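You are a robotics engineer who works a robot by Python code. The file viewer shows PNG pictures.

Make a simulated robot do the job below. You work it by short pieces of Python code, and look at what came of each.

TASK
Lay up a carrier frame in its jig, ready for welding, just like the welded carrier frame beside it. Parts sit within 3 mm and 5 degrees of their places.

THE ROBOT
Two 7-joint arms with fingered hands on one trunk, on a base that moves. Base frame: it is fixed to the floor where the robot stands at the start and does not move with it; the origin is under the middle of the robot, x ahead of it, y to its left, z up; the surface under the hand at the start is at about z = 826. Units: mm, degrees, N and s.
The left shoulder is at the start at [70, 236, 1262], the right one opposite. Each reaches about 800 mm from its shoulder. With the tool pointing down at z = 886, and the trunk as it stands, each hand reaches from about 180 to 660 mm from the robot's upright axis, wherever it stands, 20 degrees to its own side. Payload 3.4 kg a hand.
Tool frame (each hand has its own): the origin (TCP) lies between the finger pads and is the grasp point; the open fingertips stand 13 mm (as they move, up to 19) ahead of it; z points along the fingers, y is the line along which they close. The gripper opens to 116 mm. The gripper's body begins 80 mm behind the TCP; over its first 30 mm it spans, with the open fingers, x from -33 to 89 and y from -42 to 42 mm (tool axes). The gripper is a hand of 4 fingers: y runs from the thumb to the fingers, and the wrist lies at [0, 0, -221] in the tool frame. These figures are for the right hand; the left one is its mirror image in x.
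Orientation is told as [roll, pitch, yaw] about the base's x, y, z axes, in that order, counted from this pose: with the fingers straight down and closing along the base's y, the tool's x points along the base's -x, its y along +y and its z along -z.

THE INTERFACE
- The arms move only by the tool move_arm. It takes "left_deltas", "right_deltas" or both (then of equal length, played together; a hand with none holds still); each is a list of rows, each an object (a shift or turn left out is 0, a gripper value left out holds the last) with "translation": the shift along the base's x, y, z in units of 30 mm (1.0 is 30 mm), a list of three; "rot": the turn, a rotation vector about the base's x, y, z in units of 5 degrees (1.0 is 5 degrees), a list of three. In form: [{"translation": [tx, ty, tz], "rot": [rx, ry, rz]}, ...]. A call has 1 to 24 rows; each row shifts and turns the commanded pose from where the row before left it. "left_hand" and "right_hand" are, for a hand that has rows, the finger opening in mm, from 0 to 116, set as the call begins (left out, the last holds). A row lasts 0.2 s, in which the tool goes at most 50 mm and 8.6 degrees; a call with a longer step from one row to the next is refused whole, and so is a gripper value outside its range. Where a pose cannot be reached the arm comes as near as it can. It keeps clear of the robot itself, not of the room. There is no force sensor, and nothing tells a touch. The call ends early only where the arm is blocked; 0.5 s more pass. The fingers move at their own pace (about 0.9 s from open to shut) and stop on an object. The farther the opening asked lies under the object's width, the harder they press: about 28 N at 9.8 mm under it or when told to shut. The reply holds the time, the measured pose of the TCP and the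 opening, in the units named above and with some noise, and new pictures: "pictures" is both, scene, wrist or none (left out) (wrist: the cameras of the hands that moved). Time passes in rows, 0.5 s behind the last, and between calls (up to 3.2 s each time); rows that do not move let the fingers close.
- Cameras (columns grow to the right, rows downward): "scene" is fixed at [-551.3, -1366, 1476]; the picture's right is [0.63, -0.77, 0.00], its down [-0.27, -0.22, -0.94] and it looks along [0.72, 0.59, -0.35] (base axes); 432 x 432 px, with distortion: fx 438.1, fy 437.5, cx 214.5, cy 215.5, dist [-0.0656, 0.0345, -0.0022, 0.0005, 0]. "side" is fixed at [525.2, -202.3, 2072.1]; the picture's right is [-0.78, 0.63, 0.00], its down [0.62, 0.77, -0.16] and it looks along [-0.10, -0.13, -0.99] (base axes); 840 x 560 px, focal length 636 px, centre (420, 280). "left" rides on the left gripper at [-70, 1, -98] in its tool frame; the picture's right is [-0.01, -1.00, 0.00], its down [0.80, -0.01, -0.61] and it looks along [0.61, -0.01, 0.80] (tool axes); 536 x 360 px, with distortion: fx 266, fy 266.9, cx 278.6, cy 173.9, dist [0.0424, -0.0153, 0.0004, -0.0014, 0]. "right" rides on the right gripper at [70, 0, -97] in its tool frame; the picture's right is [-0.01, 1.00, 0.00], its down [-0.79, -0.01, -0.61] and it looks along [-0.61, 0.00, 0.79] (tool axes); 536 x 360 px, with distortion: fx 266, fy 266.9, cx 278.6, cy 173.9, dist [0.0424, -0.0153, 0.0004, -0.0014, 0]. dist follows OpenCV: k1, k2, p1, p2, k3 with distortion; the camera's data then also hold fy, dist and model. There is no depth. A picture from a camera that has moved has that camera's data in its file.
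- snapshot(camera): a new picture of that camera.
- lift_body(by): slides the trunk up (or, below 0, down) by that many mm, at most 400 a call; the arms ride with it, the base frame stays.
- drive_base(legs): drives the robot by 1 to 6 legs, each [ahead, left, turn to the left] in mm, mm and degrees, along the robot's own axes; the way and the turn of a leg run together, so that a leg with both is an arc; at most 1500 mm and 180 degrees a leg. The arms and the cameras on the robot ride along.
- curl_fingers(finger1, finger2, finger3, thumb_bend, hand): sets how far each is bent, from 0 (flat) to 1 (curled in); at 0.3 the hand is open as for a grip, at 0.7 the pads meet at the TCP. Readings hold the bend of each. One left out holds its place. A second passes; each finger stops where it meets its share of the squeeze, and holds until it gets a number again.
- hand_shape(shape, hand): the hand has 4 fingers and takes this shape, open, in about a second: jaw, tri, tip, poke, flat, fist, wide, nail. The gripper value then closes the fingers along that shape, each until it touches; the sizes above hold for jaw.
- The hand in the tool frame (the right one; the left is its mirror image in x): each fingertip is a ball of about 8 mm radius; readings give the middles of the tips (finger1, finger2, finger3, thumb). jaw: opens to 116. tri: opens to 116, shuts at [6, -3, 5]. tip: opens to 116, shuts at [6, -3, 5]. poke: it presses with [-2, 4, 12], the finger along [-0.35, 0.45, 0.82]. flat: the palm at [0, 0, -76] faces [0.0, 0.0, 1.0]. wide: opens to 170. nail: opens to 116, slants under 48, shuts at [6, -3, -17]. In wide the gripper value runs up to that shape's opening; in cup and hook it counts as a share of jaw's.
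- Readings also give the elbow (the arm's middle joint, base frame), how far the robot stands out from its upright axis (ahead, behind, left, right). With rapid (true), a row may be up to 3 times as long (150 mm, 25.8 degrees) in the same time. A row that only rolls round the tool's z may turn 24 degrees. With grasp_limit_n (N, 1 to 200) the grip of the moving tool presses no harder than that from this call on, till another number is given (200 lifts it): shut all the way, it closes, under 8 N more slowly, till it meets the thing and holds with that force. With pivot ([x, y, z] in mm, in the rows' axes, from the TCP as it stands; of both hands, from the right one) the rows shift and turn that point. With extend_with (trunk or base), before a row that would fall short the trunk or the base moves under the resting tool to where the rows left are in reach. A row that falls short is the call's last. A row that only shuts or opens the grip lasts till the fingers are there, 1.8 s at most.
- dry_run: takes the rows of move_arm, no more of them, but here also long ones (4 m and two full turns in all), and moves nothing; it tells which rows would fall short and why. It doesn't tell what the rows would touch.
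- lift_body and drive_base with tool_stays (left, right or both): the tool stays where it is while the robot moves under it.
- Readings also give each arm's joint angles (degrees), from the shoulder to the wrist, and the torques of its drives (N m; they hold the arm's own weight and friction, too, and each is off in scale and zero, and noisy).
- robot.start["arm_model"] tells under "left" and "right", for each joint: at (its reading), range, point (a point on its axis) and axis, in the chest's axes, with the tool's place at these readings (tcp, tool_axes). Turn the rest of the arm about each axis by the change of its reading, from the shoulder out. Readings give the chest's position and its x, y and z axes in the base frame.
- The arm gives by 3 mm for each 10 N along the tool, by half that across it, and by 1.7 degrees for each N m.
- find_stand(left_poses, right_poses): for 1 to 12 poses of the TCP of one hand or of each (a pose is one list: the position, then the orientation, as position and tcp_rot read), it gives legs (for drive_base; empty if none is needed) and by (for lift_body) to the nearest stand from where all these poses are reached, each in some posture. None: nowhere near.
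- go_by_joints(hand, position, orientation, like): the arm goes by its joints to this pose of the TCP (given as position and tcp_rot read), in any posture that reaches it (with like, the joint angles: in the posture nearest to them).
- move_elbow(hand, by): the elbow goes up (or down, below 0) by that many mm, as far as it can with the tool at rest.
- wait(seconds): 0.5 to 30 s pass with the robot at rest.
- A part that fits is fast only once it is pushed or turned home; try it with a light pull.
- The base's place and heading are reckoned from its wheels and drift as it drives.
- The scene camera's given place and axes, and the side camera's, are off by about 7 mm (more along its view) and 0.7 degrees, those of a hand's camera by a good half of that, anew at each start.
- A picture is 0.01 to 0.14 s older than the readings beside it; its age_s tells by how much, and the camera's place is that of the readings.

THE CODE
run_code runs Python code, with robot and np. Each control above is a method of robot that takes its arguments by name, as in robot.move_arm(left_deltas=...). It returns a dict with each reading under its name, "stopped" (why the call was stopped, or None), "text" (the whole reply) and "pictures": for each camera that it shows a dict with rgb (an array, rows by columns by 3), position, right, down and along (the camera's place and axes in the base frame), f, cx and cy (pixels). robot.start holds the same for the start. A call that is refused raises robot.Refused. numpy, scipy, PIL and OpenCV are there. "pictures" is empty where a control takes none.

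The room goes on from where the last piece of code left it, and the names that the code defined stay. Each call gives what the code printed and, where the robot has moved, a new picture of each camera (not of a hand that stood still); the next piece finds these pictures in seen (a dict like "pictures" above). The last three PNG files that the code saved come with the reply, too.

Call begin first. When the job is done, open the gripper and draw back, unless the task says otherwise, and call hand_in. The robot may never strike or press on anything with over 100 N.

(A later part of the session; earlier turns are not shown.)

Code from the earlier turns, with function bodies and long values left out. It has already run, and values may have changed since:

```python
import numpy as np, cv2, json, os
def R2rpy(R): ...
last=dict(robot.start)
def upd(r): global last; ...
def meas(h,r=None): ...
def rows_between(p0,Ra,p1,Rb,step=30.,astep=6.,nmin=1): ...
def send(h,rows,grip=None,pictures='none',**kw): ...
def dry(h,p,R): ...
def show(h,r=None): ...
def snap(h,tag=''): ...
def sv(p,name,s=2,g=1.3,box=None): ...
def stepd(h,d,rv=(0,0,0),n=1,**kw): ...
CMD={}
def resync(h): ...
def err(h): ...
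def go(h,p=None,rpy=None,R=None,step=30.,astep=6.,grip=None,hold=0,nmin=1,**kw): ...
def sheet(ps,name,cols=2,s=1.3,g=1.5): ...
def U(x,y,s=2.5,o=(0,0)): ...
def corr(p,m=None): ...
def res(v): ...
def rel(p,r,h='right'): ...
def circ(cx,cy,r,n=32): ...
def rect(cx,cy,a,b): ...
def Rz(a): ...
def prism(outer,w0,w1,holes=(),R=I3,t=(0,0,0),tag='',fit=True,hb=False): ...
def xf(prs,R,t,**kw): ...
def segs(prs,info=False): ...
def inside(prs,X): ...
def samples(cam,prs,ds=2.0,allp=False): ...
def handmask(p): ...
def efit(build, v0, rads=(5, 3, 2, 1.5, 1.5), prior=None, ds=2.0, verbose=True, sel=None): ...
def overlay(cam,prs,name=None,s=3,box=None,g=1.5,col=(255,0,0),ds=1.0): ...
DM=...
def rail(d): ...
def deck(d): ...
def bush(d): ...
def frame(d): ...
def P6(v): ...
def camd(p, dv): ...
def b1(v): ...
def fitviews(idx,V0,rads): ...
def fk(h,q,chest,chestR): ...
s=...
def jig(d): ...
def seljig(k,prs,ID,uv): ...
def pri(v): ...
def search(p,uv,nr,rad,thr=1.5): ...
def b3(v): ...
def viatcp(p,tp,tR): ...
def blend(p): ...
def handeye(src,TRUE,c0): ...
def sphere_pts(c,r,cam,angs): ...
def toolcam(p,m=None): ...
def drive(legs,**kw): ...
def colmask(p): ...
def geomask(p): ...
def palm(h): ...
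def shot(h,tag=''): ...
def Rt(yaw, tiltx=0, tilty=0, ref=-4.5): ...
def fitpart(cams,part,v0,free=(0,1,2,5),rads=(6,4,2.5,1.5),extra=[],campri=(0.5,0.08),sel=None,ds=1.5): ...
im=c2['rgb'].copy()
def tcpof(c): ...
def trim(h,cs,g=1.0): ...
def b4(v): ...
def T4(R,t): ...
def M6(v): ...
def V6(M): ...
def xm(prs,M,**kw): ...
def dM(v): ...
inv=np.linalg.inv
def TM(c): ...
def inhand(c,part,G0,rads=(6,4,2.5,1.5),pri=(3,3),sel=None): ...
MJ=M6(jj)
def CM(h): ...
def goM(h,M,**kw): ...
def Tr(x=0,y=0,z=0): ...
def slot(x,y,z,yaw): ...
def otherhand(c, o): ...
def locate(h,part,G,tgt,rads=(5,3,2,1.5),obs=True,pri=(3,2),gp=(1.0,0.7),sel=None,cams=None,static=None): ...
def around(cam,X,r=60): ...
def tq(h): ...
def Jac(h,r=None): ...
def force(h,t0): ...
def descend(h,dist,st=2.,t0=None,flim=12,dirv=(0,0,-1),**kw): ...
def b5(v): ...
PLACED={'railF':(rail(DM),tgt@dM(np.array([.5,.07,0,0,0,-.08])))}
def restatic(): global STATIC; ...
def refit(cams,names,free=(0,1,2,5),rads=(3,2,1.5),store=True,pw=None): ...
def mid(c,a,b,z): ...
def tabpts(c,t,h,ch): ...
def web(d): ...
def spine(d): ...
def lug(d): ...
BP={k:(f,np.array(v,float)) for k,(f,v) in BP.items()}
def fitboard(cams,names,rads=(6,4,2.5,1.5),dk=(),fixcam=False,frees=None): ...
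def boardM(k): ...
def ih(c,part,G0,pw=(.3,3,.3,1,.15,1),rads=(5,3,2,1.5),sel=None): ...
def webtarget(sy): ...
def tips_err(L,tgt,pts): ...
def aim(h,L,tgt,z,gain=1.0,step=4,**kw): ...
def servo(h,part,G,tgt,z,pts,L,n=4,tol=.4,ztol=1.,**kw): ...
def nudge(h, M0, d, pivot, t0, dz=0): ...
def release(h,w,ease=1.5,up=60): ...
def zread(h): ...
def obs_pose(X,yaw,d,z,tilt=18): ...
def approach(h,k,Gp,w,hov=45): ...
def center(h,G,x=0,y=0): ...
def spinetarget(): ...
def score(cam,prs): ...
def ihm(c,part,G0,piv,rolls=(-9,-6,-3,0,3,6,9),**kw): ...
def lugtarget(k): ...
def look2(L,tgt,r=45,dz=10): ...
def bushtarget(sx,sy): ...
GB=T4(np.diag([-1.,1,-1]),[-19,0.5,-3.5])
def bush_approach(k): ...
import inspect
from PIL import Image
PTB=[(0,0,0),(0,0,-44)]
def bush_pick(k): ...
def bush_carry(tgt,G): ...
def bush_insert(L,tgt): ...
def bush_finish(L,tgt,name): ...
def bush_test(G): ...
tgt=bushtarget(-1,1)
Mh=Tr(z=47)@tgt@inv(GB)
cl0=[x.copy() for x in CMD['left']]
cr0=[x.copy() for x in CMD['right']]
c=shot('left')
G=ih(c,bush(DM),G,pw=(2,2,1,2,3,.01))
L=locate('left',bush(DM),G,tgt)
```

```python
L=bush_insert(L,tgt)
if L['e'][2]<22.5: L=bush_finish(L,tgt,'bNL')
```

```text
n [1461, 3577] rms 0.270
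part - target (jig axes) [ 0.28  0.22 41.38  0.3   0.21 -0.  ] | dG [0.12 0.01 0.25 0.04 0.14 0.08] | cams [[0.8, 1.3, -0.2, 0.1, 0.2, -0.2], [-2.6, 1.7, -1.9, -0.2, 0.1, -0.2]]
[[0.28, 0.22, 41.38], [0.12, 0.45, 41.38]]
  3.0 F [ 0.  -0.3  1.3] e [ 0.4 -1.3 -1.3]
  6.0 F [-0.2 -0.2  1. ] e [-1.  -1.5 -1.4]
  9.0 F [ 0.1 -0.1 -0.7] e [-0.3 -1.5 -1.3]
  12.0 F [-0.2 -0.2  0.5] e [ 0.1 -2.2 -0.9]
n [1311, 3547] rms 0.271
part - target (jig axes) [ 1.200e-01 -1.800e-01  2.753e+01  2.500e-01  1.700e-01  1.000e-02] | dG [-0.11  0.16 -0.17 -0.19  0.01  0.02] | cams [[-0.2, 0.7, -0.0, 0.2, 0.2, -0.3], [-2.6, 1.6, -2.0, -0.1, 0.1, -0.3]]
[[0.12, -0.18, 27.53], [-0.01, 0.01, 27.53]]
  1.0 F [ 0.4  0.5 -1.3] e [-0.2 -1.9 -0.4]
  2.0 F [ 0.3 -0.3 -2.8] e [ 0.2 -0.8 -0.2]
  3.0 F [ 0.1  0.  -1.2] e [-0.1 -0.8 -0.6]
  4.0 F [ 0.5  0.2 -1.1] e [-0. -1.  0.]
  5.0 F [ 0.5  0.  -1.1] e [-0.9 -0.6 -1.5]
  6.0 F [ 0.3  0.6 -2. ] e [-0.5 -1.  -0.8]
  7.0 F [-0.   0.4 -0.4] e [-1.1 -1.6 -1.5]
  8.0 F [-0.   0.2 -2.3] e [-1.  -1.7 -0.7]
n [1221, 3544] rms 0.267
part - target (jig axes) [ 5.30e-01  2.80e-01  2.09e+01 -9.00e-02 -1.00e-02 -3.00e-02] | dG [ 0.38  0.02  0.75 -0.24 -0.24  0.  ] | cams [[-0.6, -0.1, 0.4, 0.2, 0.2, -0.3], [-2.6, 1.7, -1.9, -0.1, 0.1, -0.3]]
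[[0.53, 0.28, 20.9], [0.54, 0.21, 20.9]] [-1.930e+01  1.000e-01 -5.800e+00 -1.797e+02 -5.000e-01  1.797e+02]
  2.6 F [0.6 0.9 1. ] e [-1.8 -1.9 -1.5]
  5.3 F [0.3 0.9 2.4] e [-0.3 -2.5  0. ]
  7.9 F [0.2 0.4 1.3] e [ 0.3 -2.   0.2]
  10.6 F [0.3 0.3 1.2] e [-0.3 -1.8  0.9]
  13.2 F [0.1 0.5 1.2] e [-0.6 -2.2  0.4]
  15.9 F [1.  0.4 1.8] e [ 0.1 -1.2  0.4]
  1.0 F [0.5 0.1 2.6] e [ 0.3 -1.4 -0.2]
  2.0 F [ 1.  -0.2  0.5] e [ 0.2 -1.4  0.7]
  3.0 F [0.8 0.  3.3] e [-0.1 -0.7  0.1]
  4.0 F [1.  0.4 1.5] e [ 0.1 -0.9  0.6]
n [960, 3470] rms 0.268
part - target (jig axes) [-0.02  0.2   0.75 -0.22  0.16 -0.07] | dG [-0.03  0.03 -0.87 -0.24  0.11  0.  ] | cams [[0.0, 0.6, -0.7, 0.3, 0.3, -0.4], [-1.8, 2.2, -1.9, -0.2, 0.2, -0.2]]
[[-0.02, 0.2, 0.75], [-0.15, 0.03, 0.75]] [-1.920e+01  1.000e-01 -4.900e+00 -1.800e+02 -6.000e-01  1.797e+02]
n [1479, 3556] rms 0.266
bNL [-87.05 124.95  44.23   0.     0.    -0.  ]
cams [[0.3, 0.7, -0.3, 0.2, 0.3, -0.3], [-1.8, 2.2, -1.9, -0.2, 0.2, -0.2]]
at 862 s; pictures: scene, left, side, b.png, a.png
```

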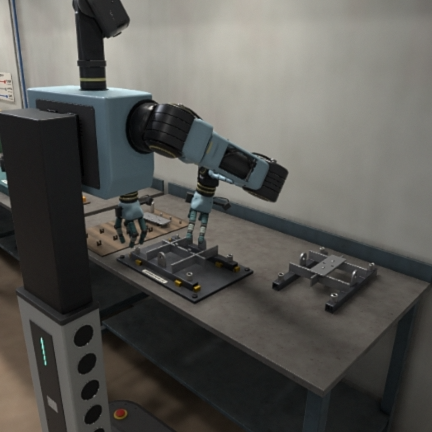

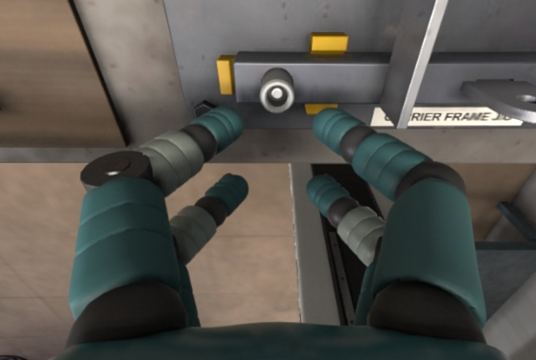

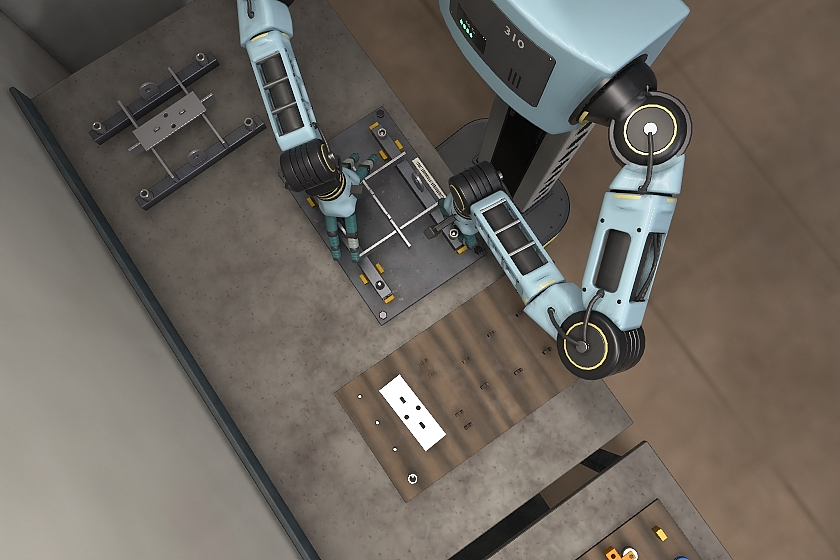

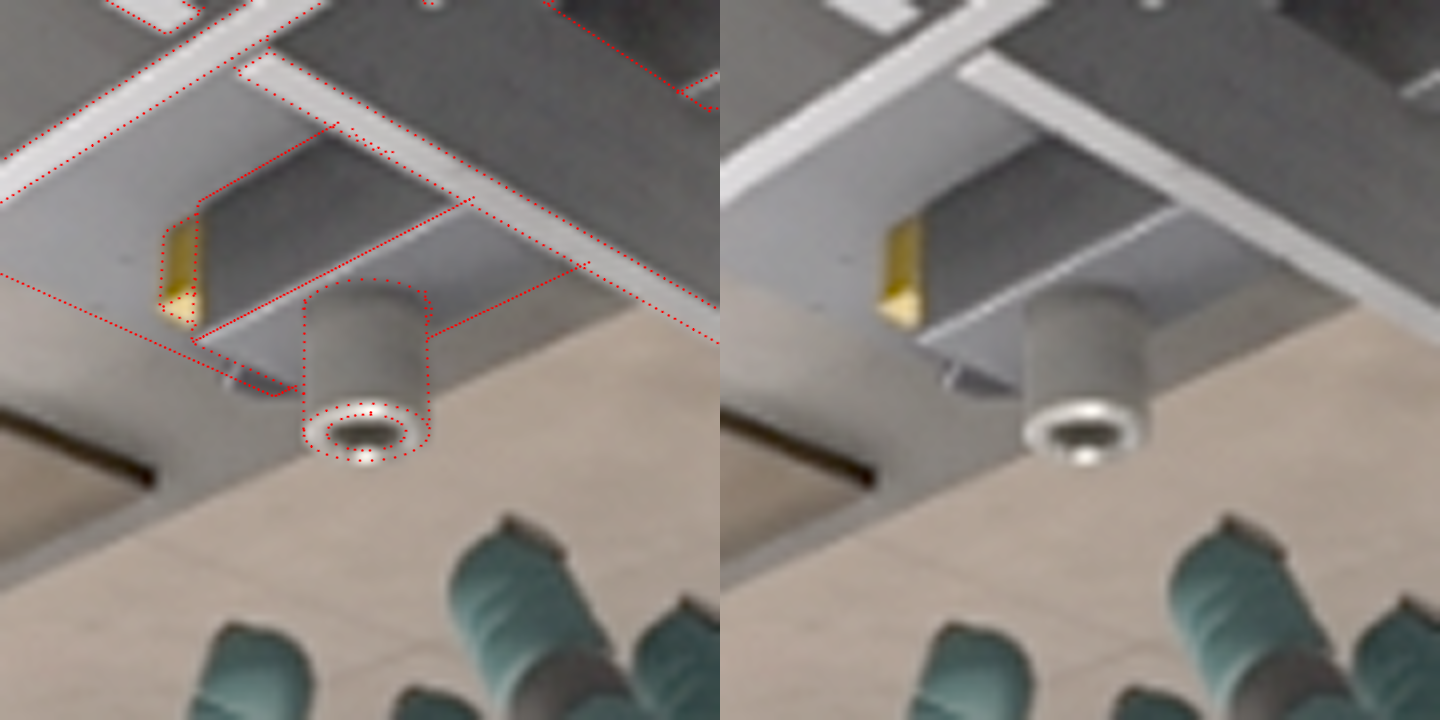

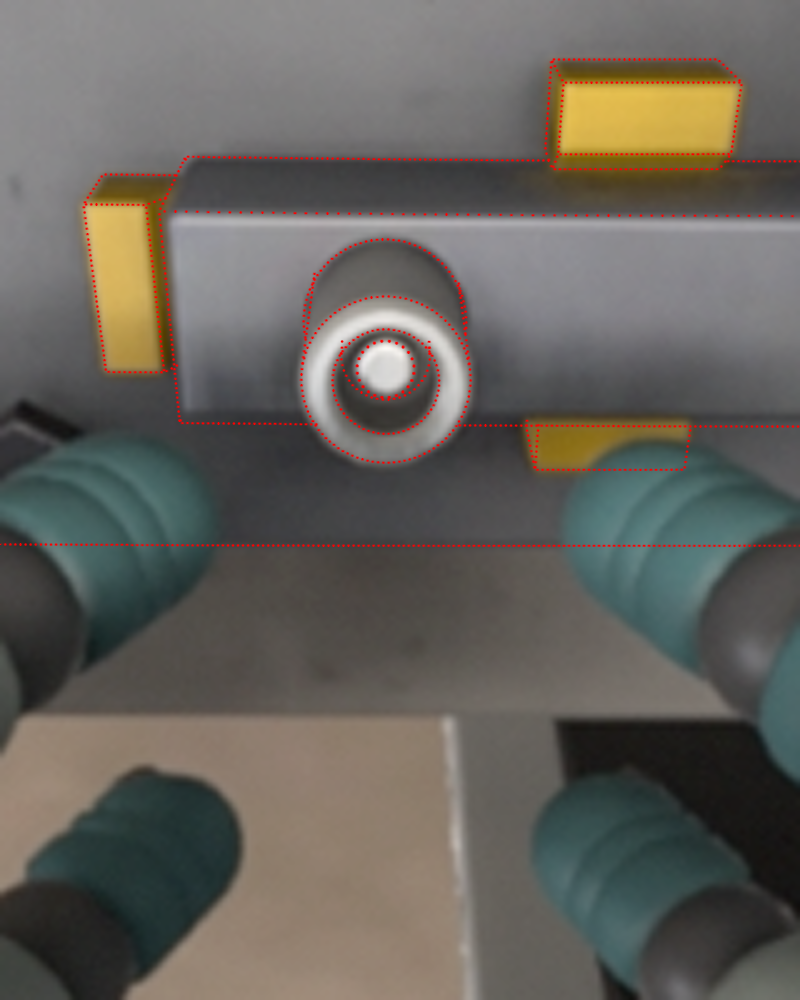

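```python
go('left',np.r_[CMD['left'][0][:2],930],step=15)
go('left',[400,-290,960],step=30);go('left',[440,-250,1010],step=30)
tgt=bushtarget(1,1)
p,R=obs_pose(tgt[:3,3],118,180,935,15)
go('right',p+[0,0,60],R=R,step=25)
r=upd(robot.lift_body(by=-60))
CMD['left'][0]=CMD['left'][0]-[0,0,60];CMD['right'][0]=CMD['right'][0]-[0,0,60]
print(err('left'),err('right'))
M=boardM('b1')@inv(GB);print(dry('left',M[:3,3],M[:3,:3]))
G=bush_pick('b1')
G=bush_test(G)
```

```text
(array([ 0.7, -2. ,  0.3]), array([ 0.32867327,  0.01623821, -0.09889841])) (array([-1.30046306, -3.14791819,  1.4       ]), array([-0.17521249, -0.31092405, -0.45125664]))
left hand would fall short: row 4 (row 4: the arm is stretched; short by 3.0 mm and 0.0 degrees; the last pose is in reach with the trunk moved by -50.0 mm; with extend_with the robot looks for a place from which the rows are in reach)
left fingertips at the last pose, as now bent (base frame): [[638.0, -37.0, 859.0], [600.0, -34.0, 859.0], [597.0, -80.0, 859.0], [635.0, -83.0, 859.0]]
n [142] rms 0.276
b1 [635.4 -60.3 868.5   0.    0.   -4.3]
{} [[0.0, 0.0, -0.3, -0.0, -0.0, 0.0]]
trim left [ 1.42 -2.45 -1.79] [ 0.11  0.15 -0.13]
left [619.0, -57.4, 864.5] [0.2, 0.2, -4.5] grip 32.2 q [73.1, 28.5, -98.3, 18.1, -79.1, 70.7, -105.6] elb [339.0, -145.1, 1181.7] chest [31.6, -485.6, 1261.0]
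in hand [-16.65  -0.28  -3.98 179.96  -0.   179.87] d [-0.72  0.57  0.18  0.05  0.14 -0.  ]
in hand [-18.52  -0.39  -3.97 179.92  -0.   179.85] d [-0.05  0.75 -0.04  0.03  0.18  0.  ]
in hand [-1.8660e+01 -4.2000e-01 -4.1000e+00  1.7991e+02 -9.0000e-02  1.7985e+02] d [ 0.14 -0.02  0.13 -0.01  0.09 -0.  ]
in hand [ -19.02   -0.68   -4.82 -179.72   -0.53  179.85] d [ 0.36 -0.26  0.71  0.37  0.44  0.  ]
[[-18.3, 15.3, 2.9], [18.8, 7.2, 3.5], [19.5, -5.3, 4.4], [-19.5, -16.7, 3.8]] 10.7
in hand [ -19.1    -0.66   -4.58 -179.33   -0.44  179.85] d [ 0.08  0.02 -0.24  0.39 -0.1   0.  ]
[[-18.3, 15.3, 2.9], [18.8, 7.2, 3.5], [19.5, -5.3, 4.4], [-19.5, -16.7, 3.8]] 10.6
at 884 s; pictures: scene, right, left, side, b.png, a.png
```

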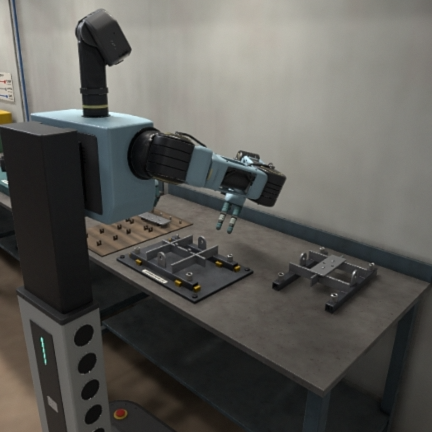

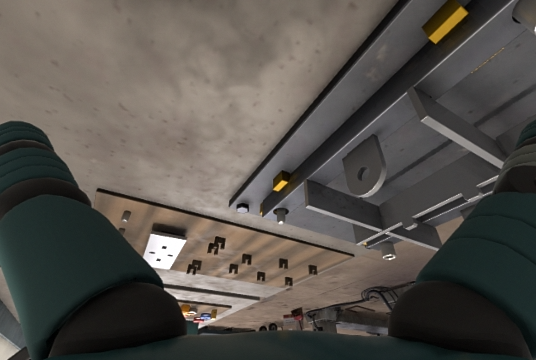

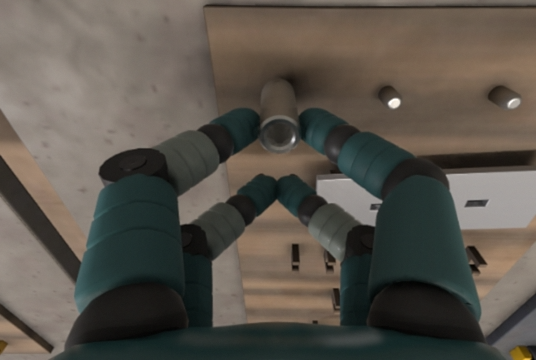

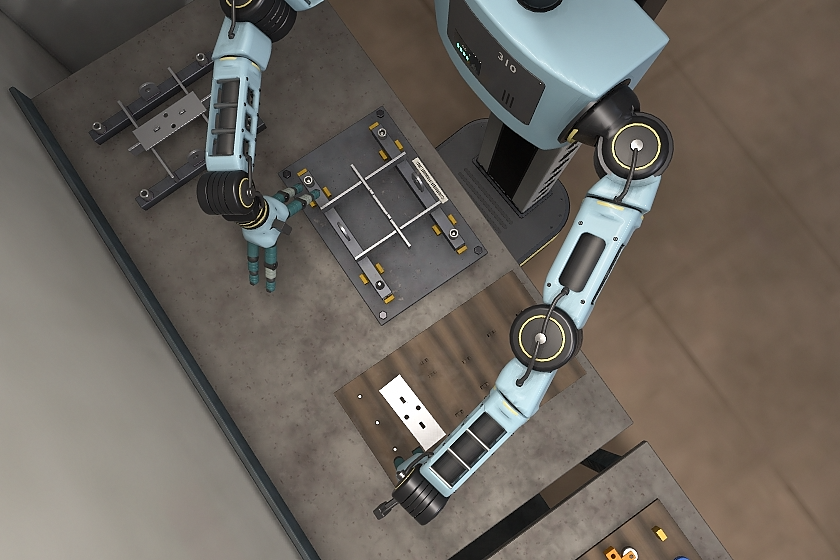

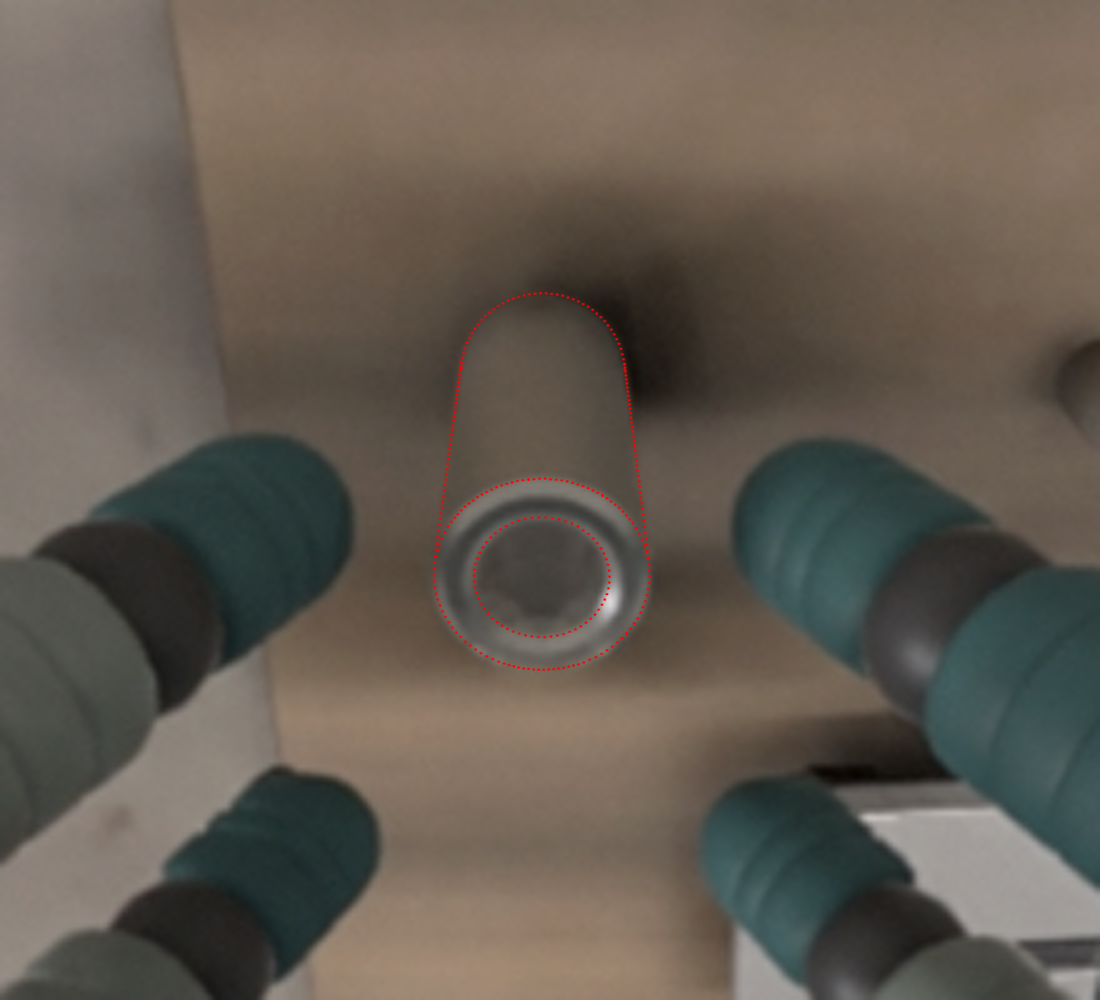

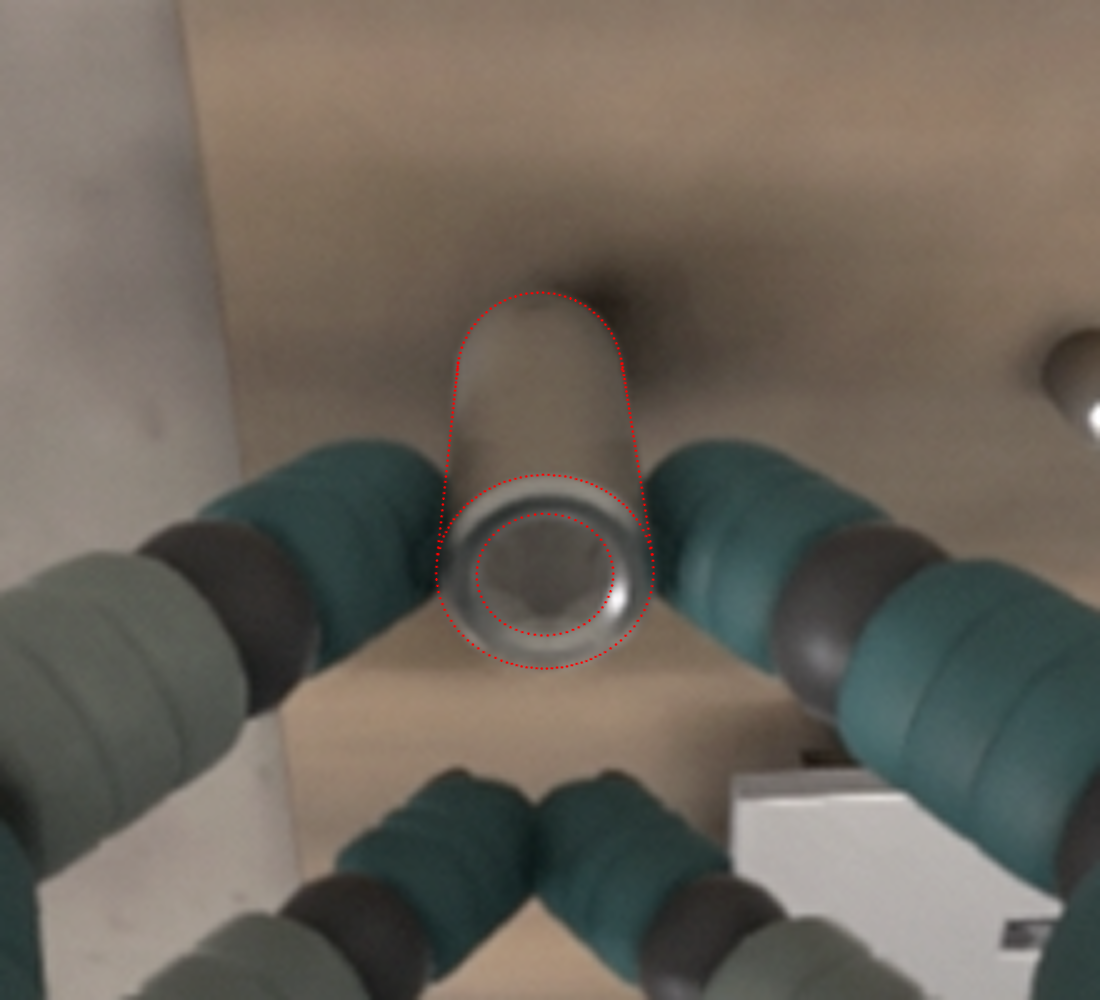

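```python
del BP['b1']
L=bush_carry(tgt,G)
```

```text
in hand [-1.9480e+01 -3.6000e-01 -3.8700e+00  1.7950e+02 -1.4000e-01  1.7985e+02] d [ 0.39  0.29 -0.71 -1.17 -0.3   0.  ]
[[-18.3, 15.3, 2.9], [18.8, 7.2, 3.5], [19.5, -5.3, 4.4], [-18.6, -15.2, 3.8]] 9.9
n [1547, 2335] rms 0.249
part - target (jig axes) [ 0.51  0.63 47.03 -0.26  0.31 -0.05] | dG [-0.22 -0.05 -0.51  0.05 -0.07  0.01] | cams [[0.2, 1.4, 0.0, 0.0, 0.1, -0.2], [-0.8, 1.2, -3.3, 0.1, 0.3, -0.2]]
[[0.51, 0.63, 47.03], [0.27, 0.43, 47.03]]
at 894 s; pictures: scene, left, side, b.png, a.png
```

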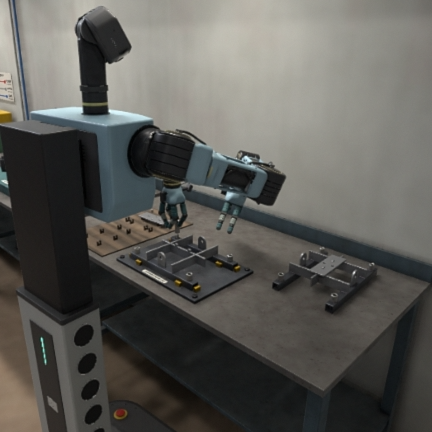

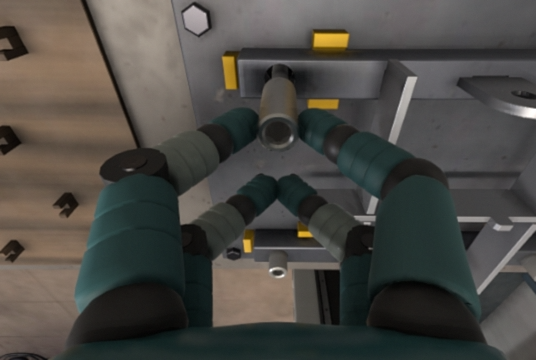

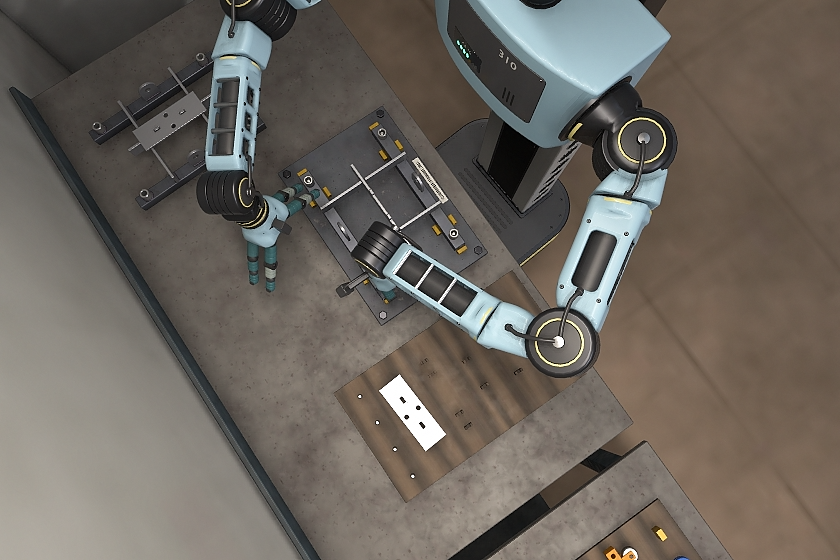

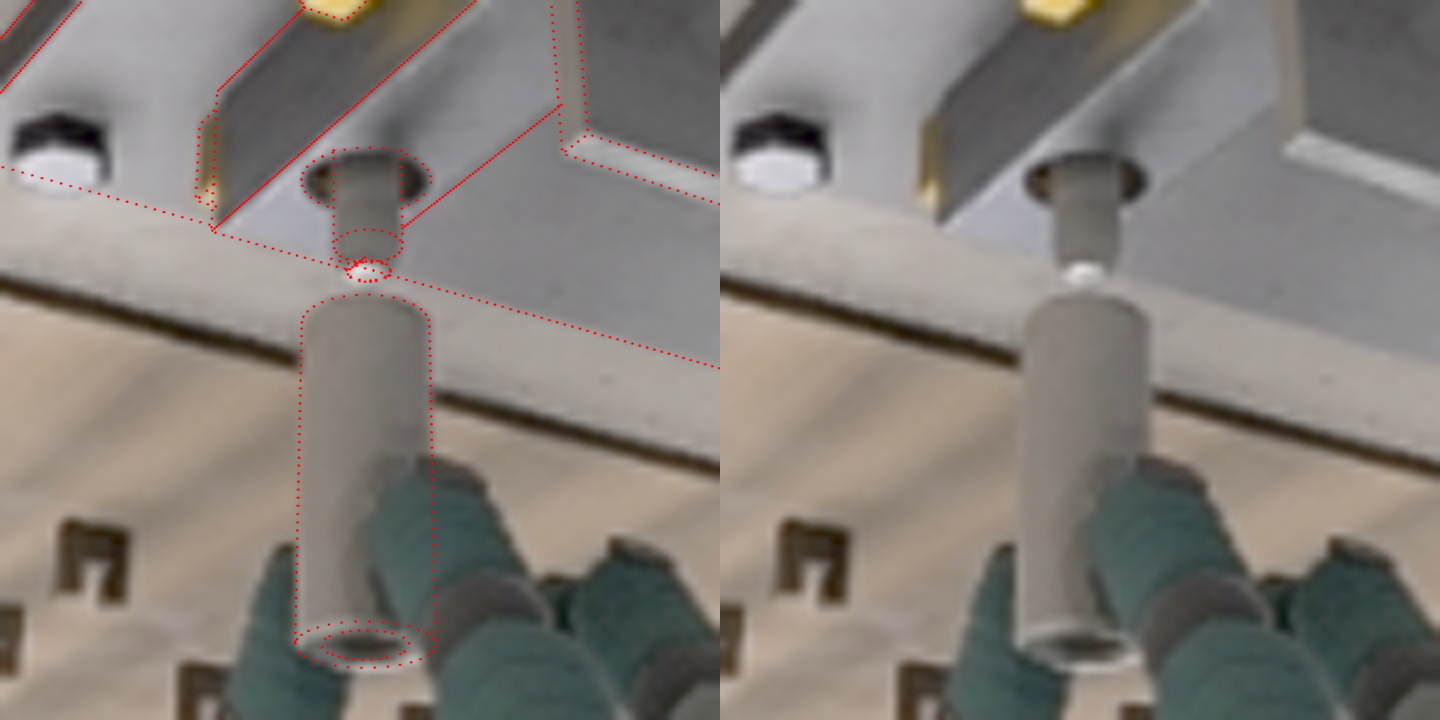

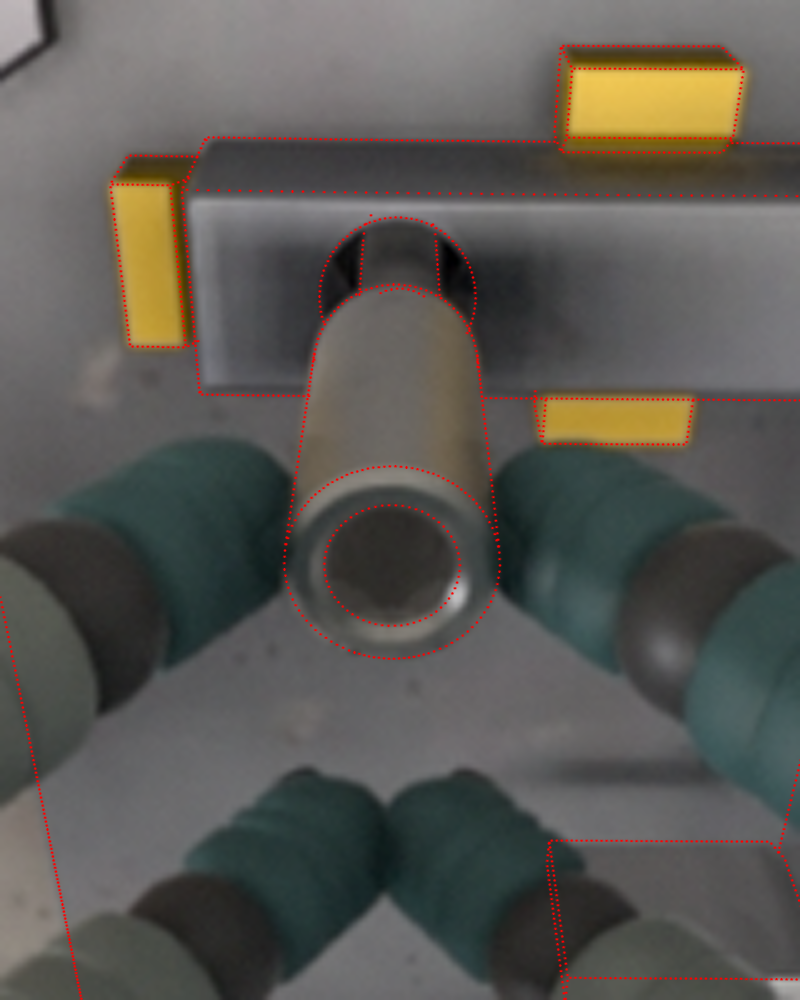

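```python
L=bush_insert(L,tgt)
if L['e'][2]<22.5: L=bush_finish(L,tgt,'bFL')
```

```text
n [1499, 2323] rms 0.247
part - target (jig axes) [ 4.200e-01  2.700e-01  4.127e+01 -3.400e-01  2.300e-01 -4.000e-02] | dG [ 0.   -0.01 -0.04 -0.03 -0.05  0.01] | cams [[-0.5, 0.6, 0.9, -0.0, 0.1, -0.2], [-0.8, 1.2, -3.4, 0.1, 0.3, -0.2]]
[[0.42, 0.27, 41.27], [0.24, 0.0, 41.27]]
  3.0 F [ 0.5  0.  -1.3] e [-0.1 -0.3 -0.1]
  6.0 F [ 0.4 -0.1 -0.1] e [-0.  -0.1  0.6]
  9.0 F [ 0.4 -0.3 -0.6] e [ 0.2 -0.6 -0.7]
  12.0 F [ 0.2 -0.2 -0.3] e [-0.6 -0.3 -0.7]
n [1314, 2286] rms 0.241
part - target (jig axes) [ 0.4  -0.54 27.54  0.04  0.33 -0.08] | dG [ 0.07  0.16  0.23  0.05  0.33 -0.03] | cams [[0.2, 0.4, 0.3, 0.0, 0.0, -0.1], [-0.8, 1.2, -3.4, 0.1, 0.3, -0.2]]
[[0.4, -0.54, 27.54], [0.14, -0.51, 27.54]]
  1.0 F [-0.7  0.5  2.9] e [-0.9 -0.4  0.5]
  2.0 F [-0.5  0.3  1.6] e [-0.7  0.3  0.2]
  3.0 F [-0.2  0.4  0.9] e [-0.7 -1.4  0.7]
  4.0 F [-0.4  0.5  1.8] e [-0.7 -1.5  1.5]
  5.0 F [-0.6  0.4  1.8] e [ 0.3 -0.1  0.2]
  6.0 F [-0.6  0.3  2.2] e [0.2 0.  1. ]
  7.0 F [-0.8  0.5  3. ] e [-0.7  0.3 -0.2]
  8.0 F [-0.6  0.2  1.9] e [-0.7 -2.1  0.4]
n [1294, 2256] rms 0.245
part - target (jig axes) [ 8.000e-02 -4.300e-01  2.014e+01  6.900e-01  1.230e+00  2.000e-02] | dG [ 0.11 -0.16  0.25  0.72  0.92  0.02] | cams [[-0.6, 1.4, -0.1, -0.0, 0.0, -0.1], [-0.8, 1.2, -3.5, 0.1, 0.3, -0.2]]
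[[0.08, -0.43, 20.14], [-0.87, 0.1, 20.15]] [ -19.4   -0.4   -3.8 -179.7   -1.3  179.9]
  2.5 F [-0.4  0.1  1. ] e [-0.3 -1.3 -0.4]
  5.0 F [0.3 0.4 0.2] e [-0.4 -0.5  0. ]
  7.6 F [-0.2  0.2  1.6] e [0.3 0.5 0.4]
  10.1 F [ 0.3 -0.  -2.1] e [-0.8 -1.3  0.4]
  12.6 F [-0.1  0.3  0.4] e [-1.  -0.9  0.3]
  15.1 F [-0.3  0.6  1.1] e [ 0.1 -1.6 -1. ]
  1.0 F [-0.4  0.9  1.1] e [-0.  -1.5 -0.9]
  2.0 F [-0.4  0.5  2.2] e [-0.1 -1.  -1.5]
  3.0 F [-0.   0.2  1.4] e [ 0.5 -0.6 -1.5]
  4.0 F [-0.  -0.4  0.8] e [ 0.4 -0.5 -0.6]
n [1134, 2191] rms 0.243
part - target (jig axes) [0.82 0.23 0.7  0.59 1.18 0.07] | dG [ 0.53 -0.35 -0.15 -0.06 -0.02  0.01] | cams [[-0.6, 1.5, -0.4, -0.1, 0.1, 0.0], [-0.8, 1.2, -3.4, 0.1, 0.3, -0.1]]
[[0.82, 0.23, 0.7], [-0.09, 0.67, 0.71]] [ -20.    -0.8   -3.6 -179.8   -1.3  179.9]
n [1592, 2317] rms 0.241
bFL [ 88.36 125.16  44.75   0.     0.    -0.  ]
cams [[-0.6, 0.7, 0.4, -0.0, 0.0, -0.1], [-0.8, 1.2, -3.5, 0.1, 0.3, -0.2]]
at 918 s; pictures: scene, left, side, b.png, a.png
```

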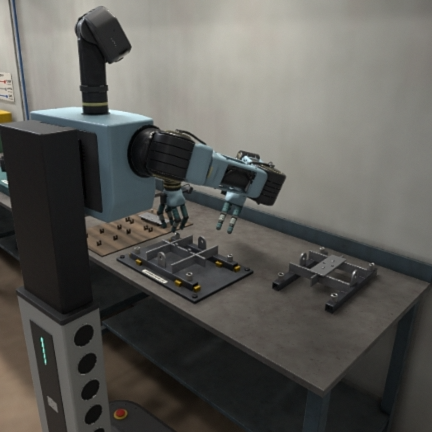

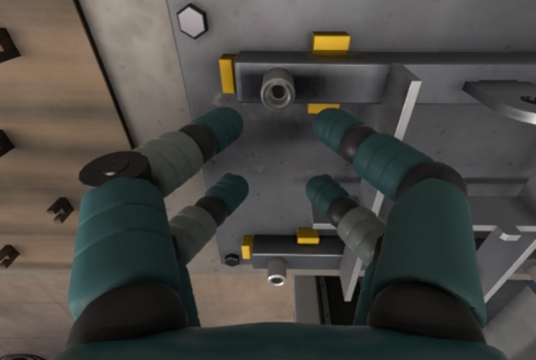

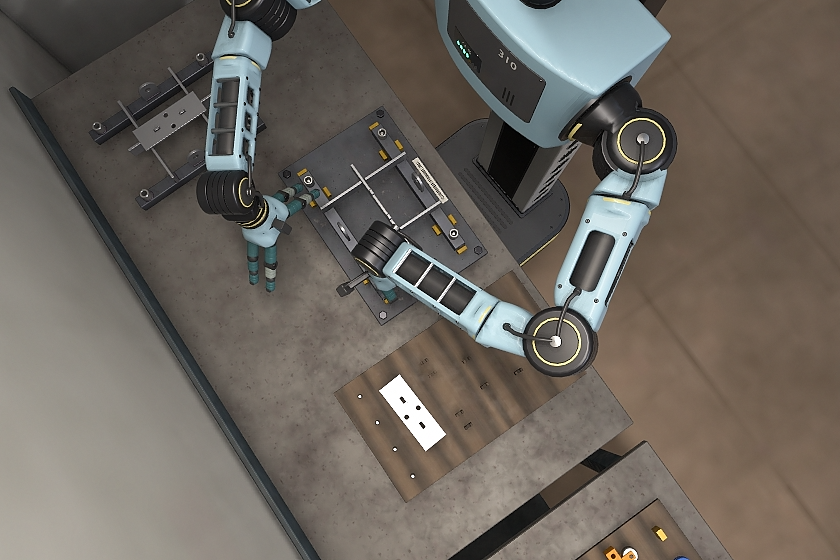

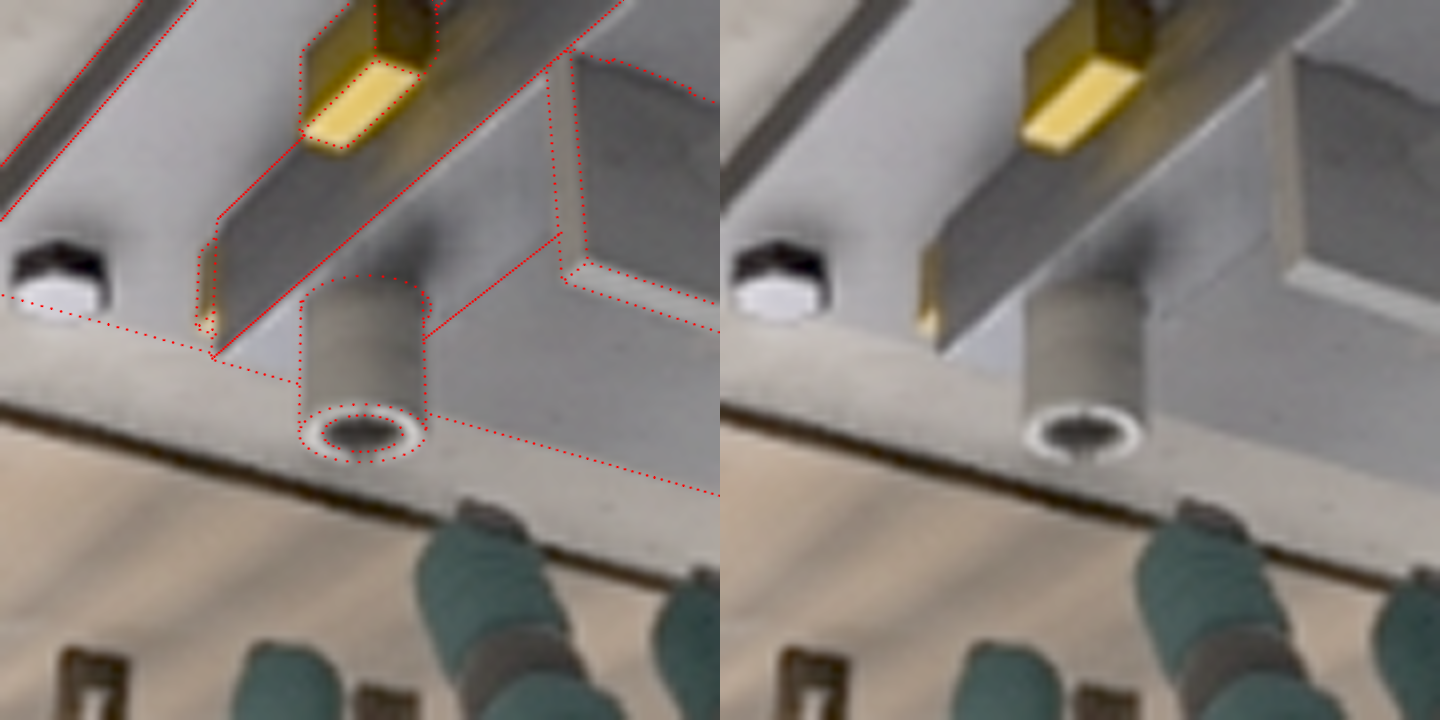

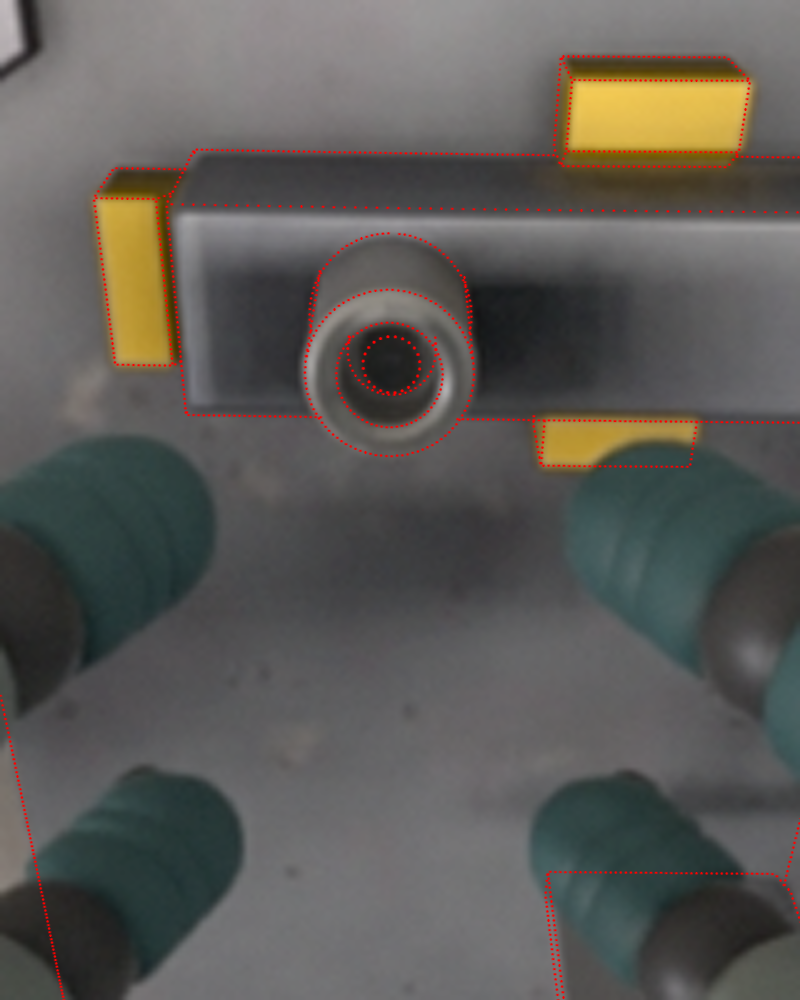

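```python
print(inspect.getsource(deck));print(DM);print(V6(boardM('deck')).round(1))
GD=T4(np.diag([-1.,1,-1]),[0,-0.3,7])
M=boardM('deck')@inv(GD);print(V6(M).round(1))
go('left',np.r_[CMD['left'][0][:2],945],step=15)
go('left',[500,-250,945],step=30)
print(dry('left',M[:3,3]+[0,0,45],M[:3,:3]))
print(V6(inv(MJ)@PLACED['spine'][1]).round(2))
s=robot.snapshot('side');im=Image.fromarray(s['pictures']['side']['rgb'] if 'pictures' in s else s['rgb'])
Image.fromarray(np.hstack([np.array(im.crop((110,65,230,185)).resize((720,720),Image.BICUBIC)),np.array(im.crop((352,352,472,472)).resize((720,720),Image.BICUBIC))])).save('a.png')
```

```text
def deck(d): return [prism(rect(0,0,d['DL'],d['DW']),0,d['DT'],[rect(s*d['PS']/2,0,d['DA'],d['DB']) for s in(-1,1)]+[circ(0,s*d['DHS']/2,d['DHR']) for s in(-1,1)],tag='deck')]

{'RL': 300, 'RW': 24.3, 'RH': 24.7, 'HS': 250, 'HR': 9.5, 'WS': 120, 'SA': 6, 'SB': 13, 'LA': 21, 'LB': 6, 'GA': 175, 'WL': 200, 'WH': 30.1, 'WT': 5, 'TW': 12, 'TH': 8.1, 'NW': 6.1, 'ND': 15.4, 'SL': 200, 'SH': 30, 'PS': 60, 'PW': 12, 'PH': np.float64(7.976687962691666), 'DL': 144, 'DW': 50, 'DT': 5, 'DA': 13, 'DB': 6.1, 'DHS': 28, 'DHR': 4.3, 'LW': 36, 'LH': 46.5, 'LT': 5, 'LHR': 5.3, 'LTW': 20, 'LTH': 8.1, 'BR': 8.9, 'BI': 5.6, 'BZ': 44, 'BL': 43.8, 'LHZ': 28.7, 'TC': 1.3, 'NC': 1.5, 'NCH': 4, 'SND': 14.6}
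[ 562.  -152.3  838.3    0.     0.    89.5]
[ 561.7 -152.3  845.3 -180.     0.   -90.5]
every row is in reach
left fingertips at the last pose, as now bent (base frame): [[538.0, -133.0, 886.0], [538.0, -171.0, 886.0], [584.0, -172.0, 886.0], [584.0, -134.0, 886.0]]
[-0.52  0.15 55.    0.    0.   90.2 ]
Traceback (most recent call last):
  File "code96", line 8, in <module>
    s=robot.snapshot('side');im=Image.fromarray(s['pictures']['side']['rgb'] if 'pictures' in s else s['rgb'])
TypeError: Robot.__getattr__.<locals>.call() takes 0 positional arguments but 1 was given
at 921 s; pictures: scene, left, side
```

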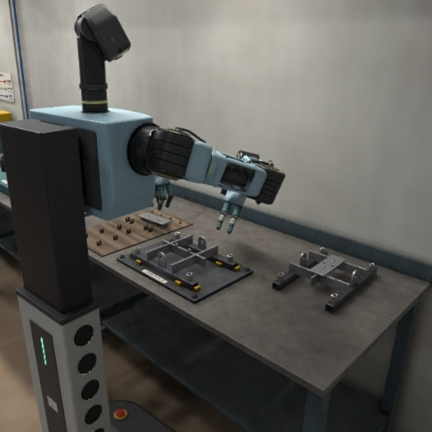

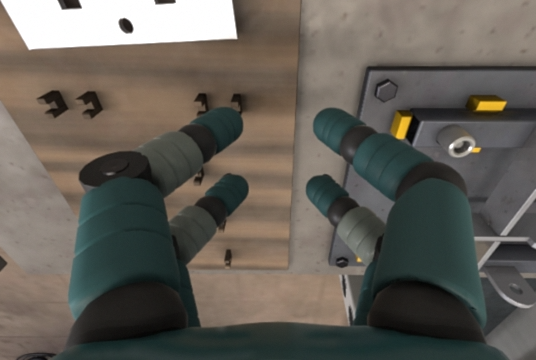

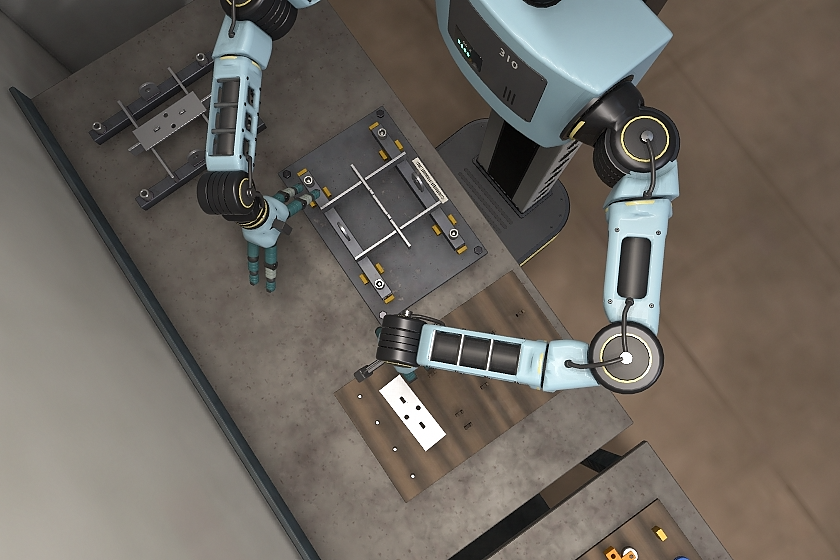

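```python
goM('left',Tr(z=80)@M,step=30,astep=7,grip=68)
goM('left',Tr(z=40)@M,step=15,hold=2);c1=shot('left')
B=fitboard([c1],['deck'],rads=(4,2.5,1.5),frees={'deck':[0,1,5]});trim('left',[B[0][0]],.7)
overlay(*B[0],'a.png',2.5,g=1.2);show('left')
```

```text
n [479] rms 0.182
deck [ 563.6 -153.9  838.3    0.     0.    89.5]
{} [[-0.0, 0.0, 0.6, 0.1, -0.0, -0.0]]
trim left [ 0.64 -1.69  0.78] [0.2  0.1  0.24]
left [562.1, -154.4, 885.8] [0.1, -0.1, 89.7] grip 67.5 q [78.5, 49.9, -100.2, 74.5, -92.4, 69.9, 25.2] elb [287.7, -57.3, 1213.6] chest [31.0, -484.9, 1259.4]
at 927 s; pictures: scene, left, side, a.png
```

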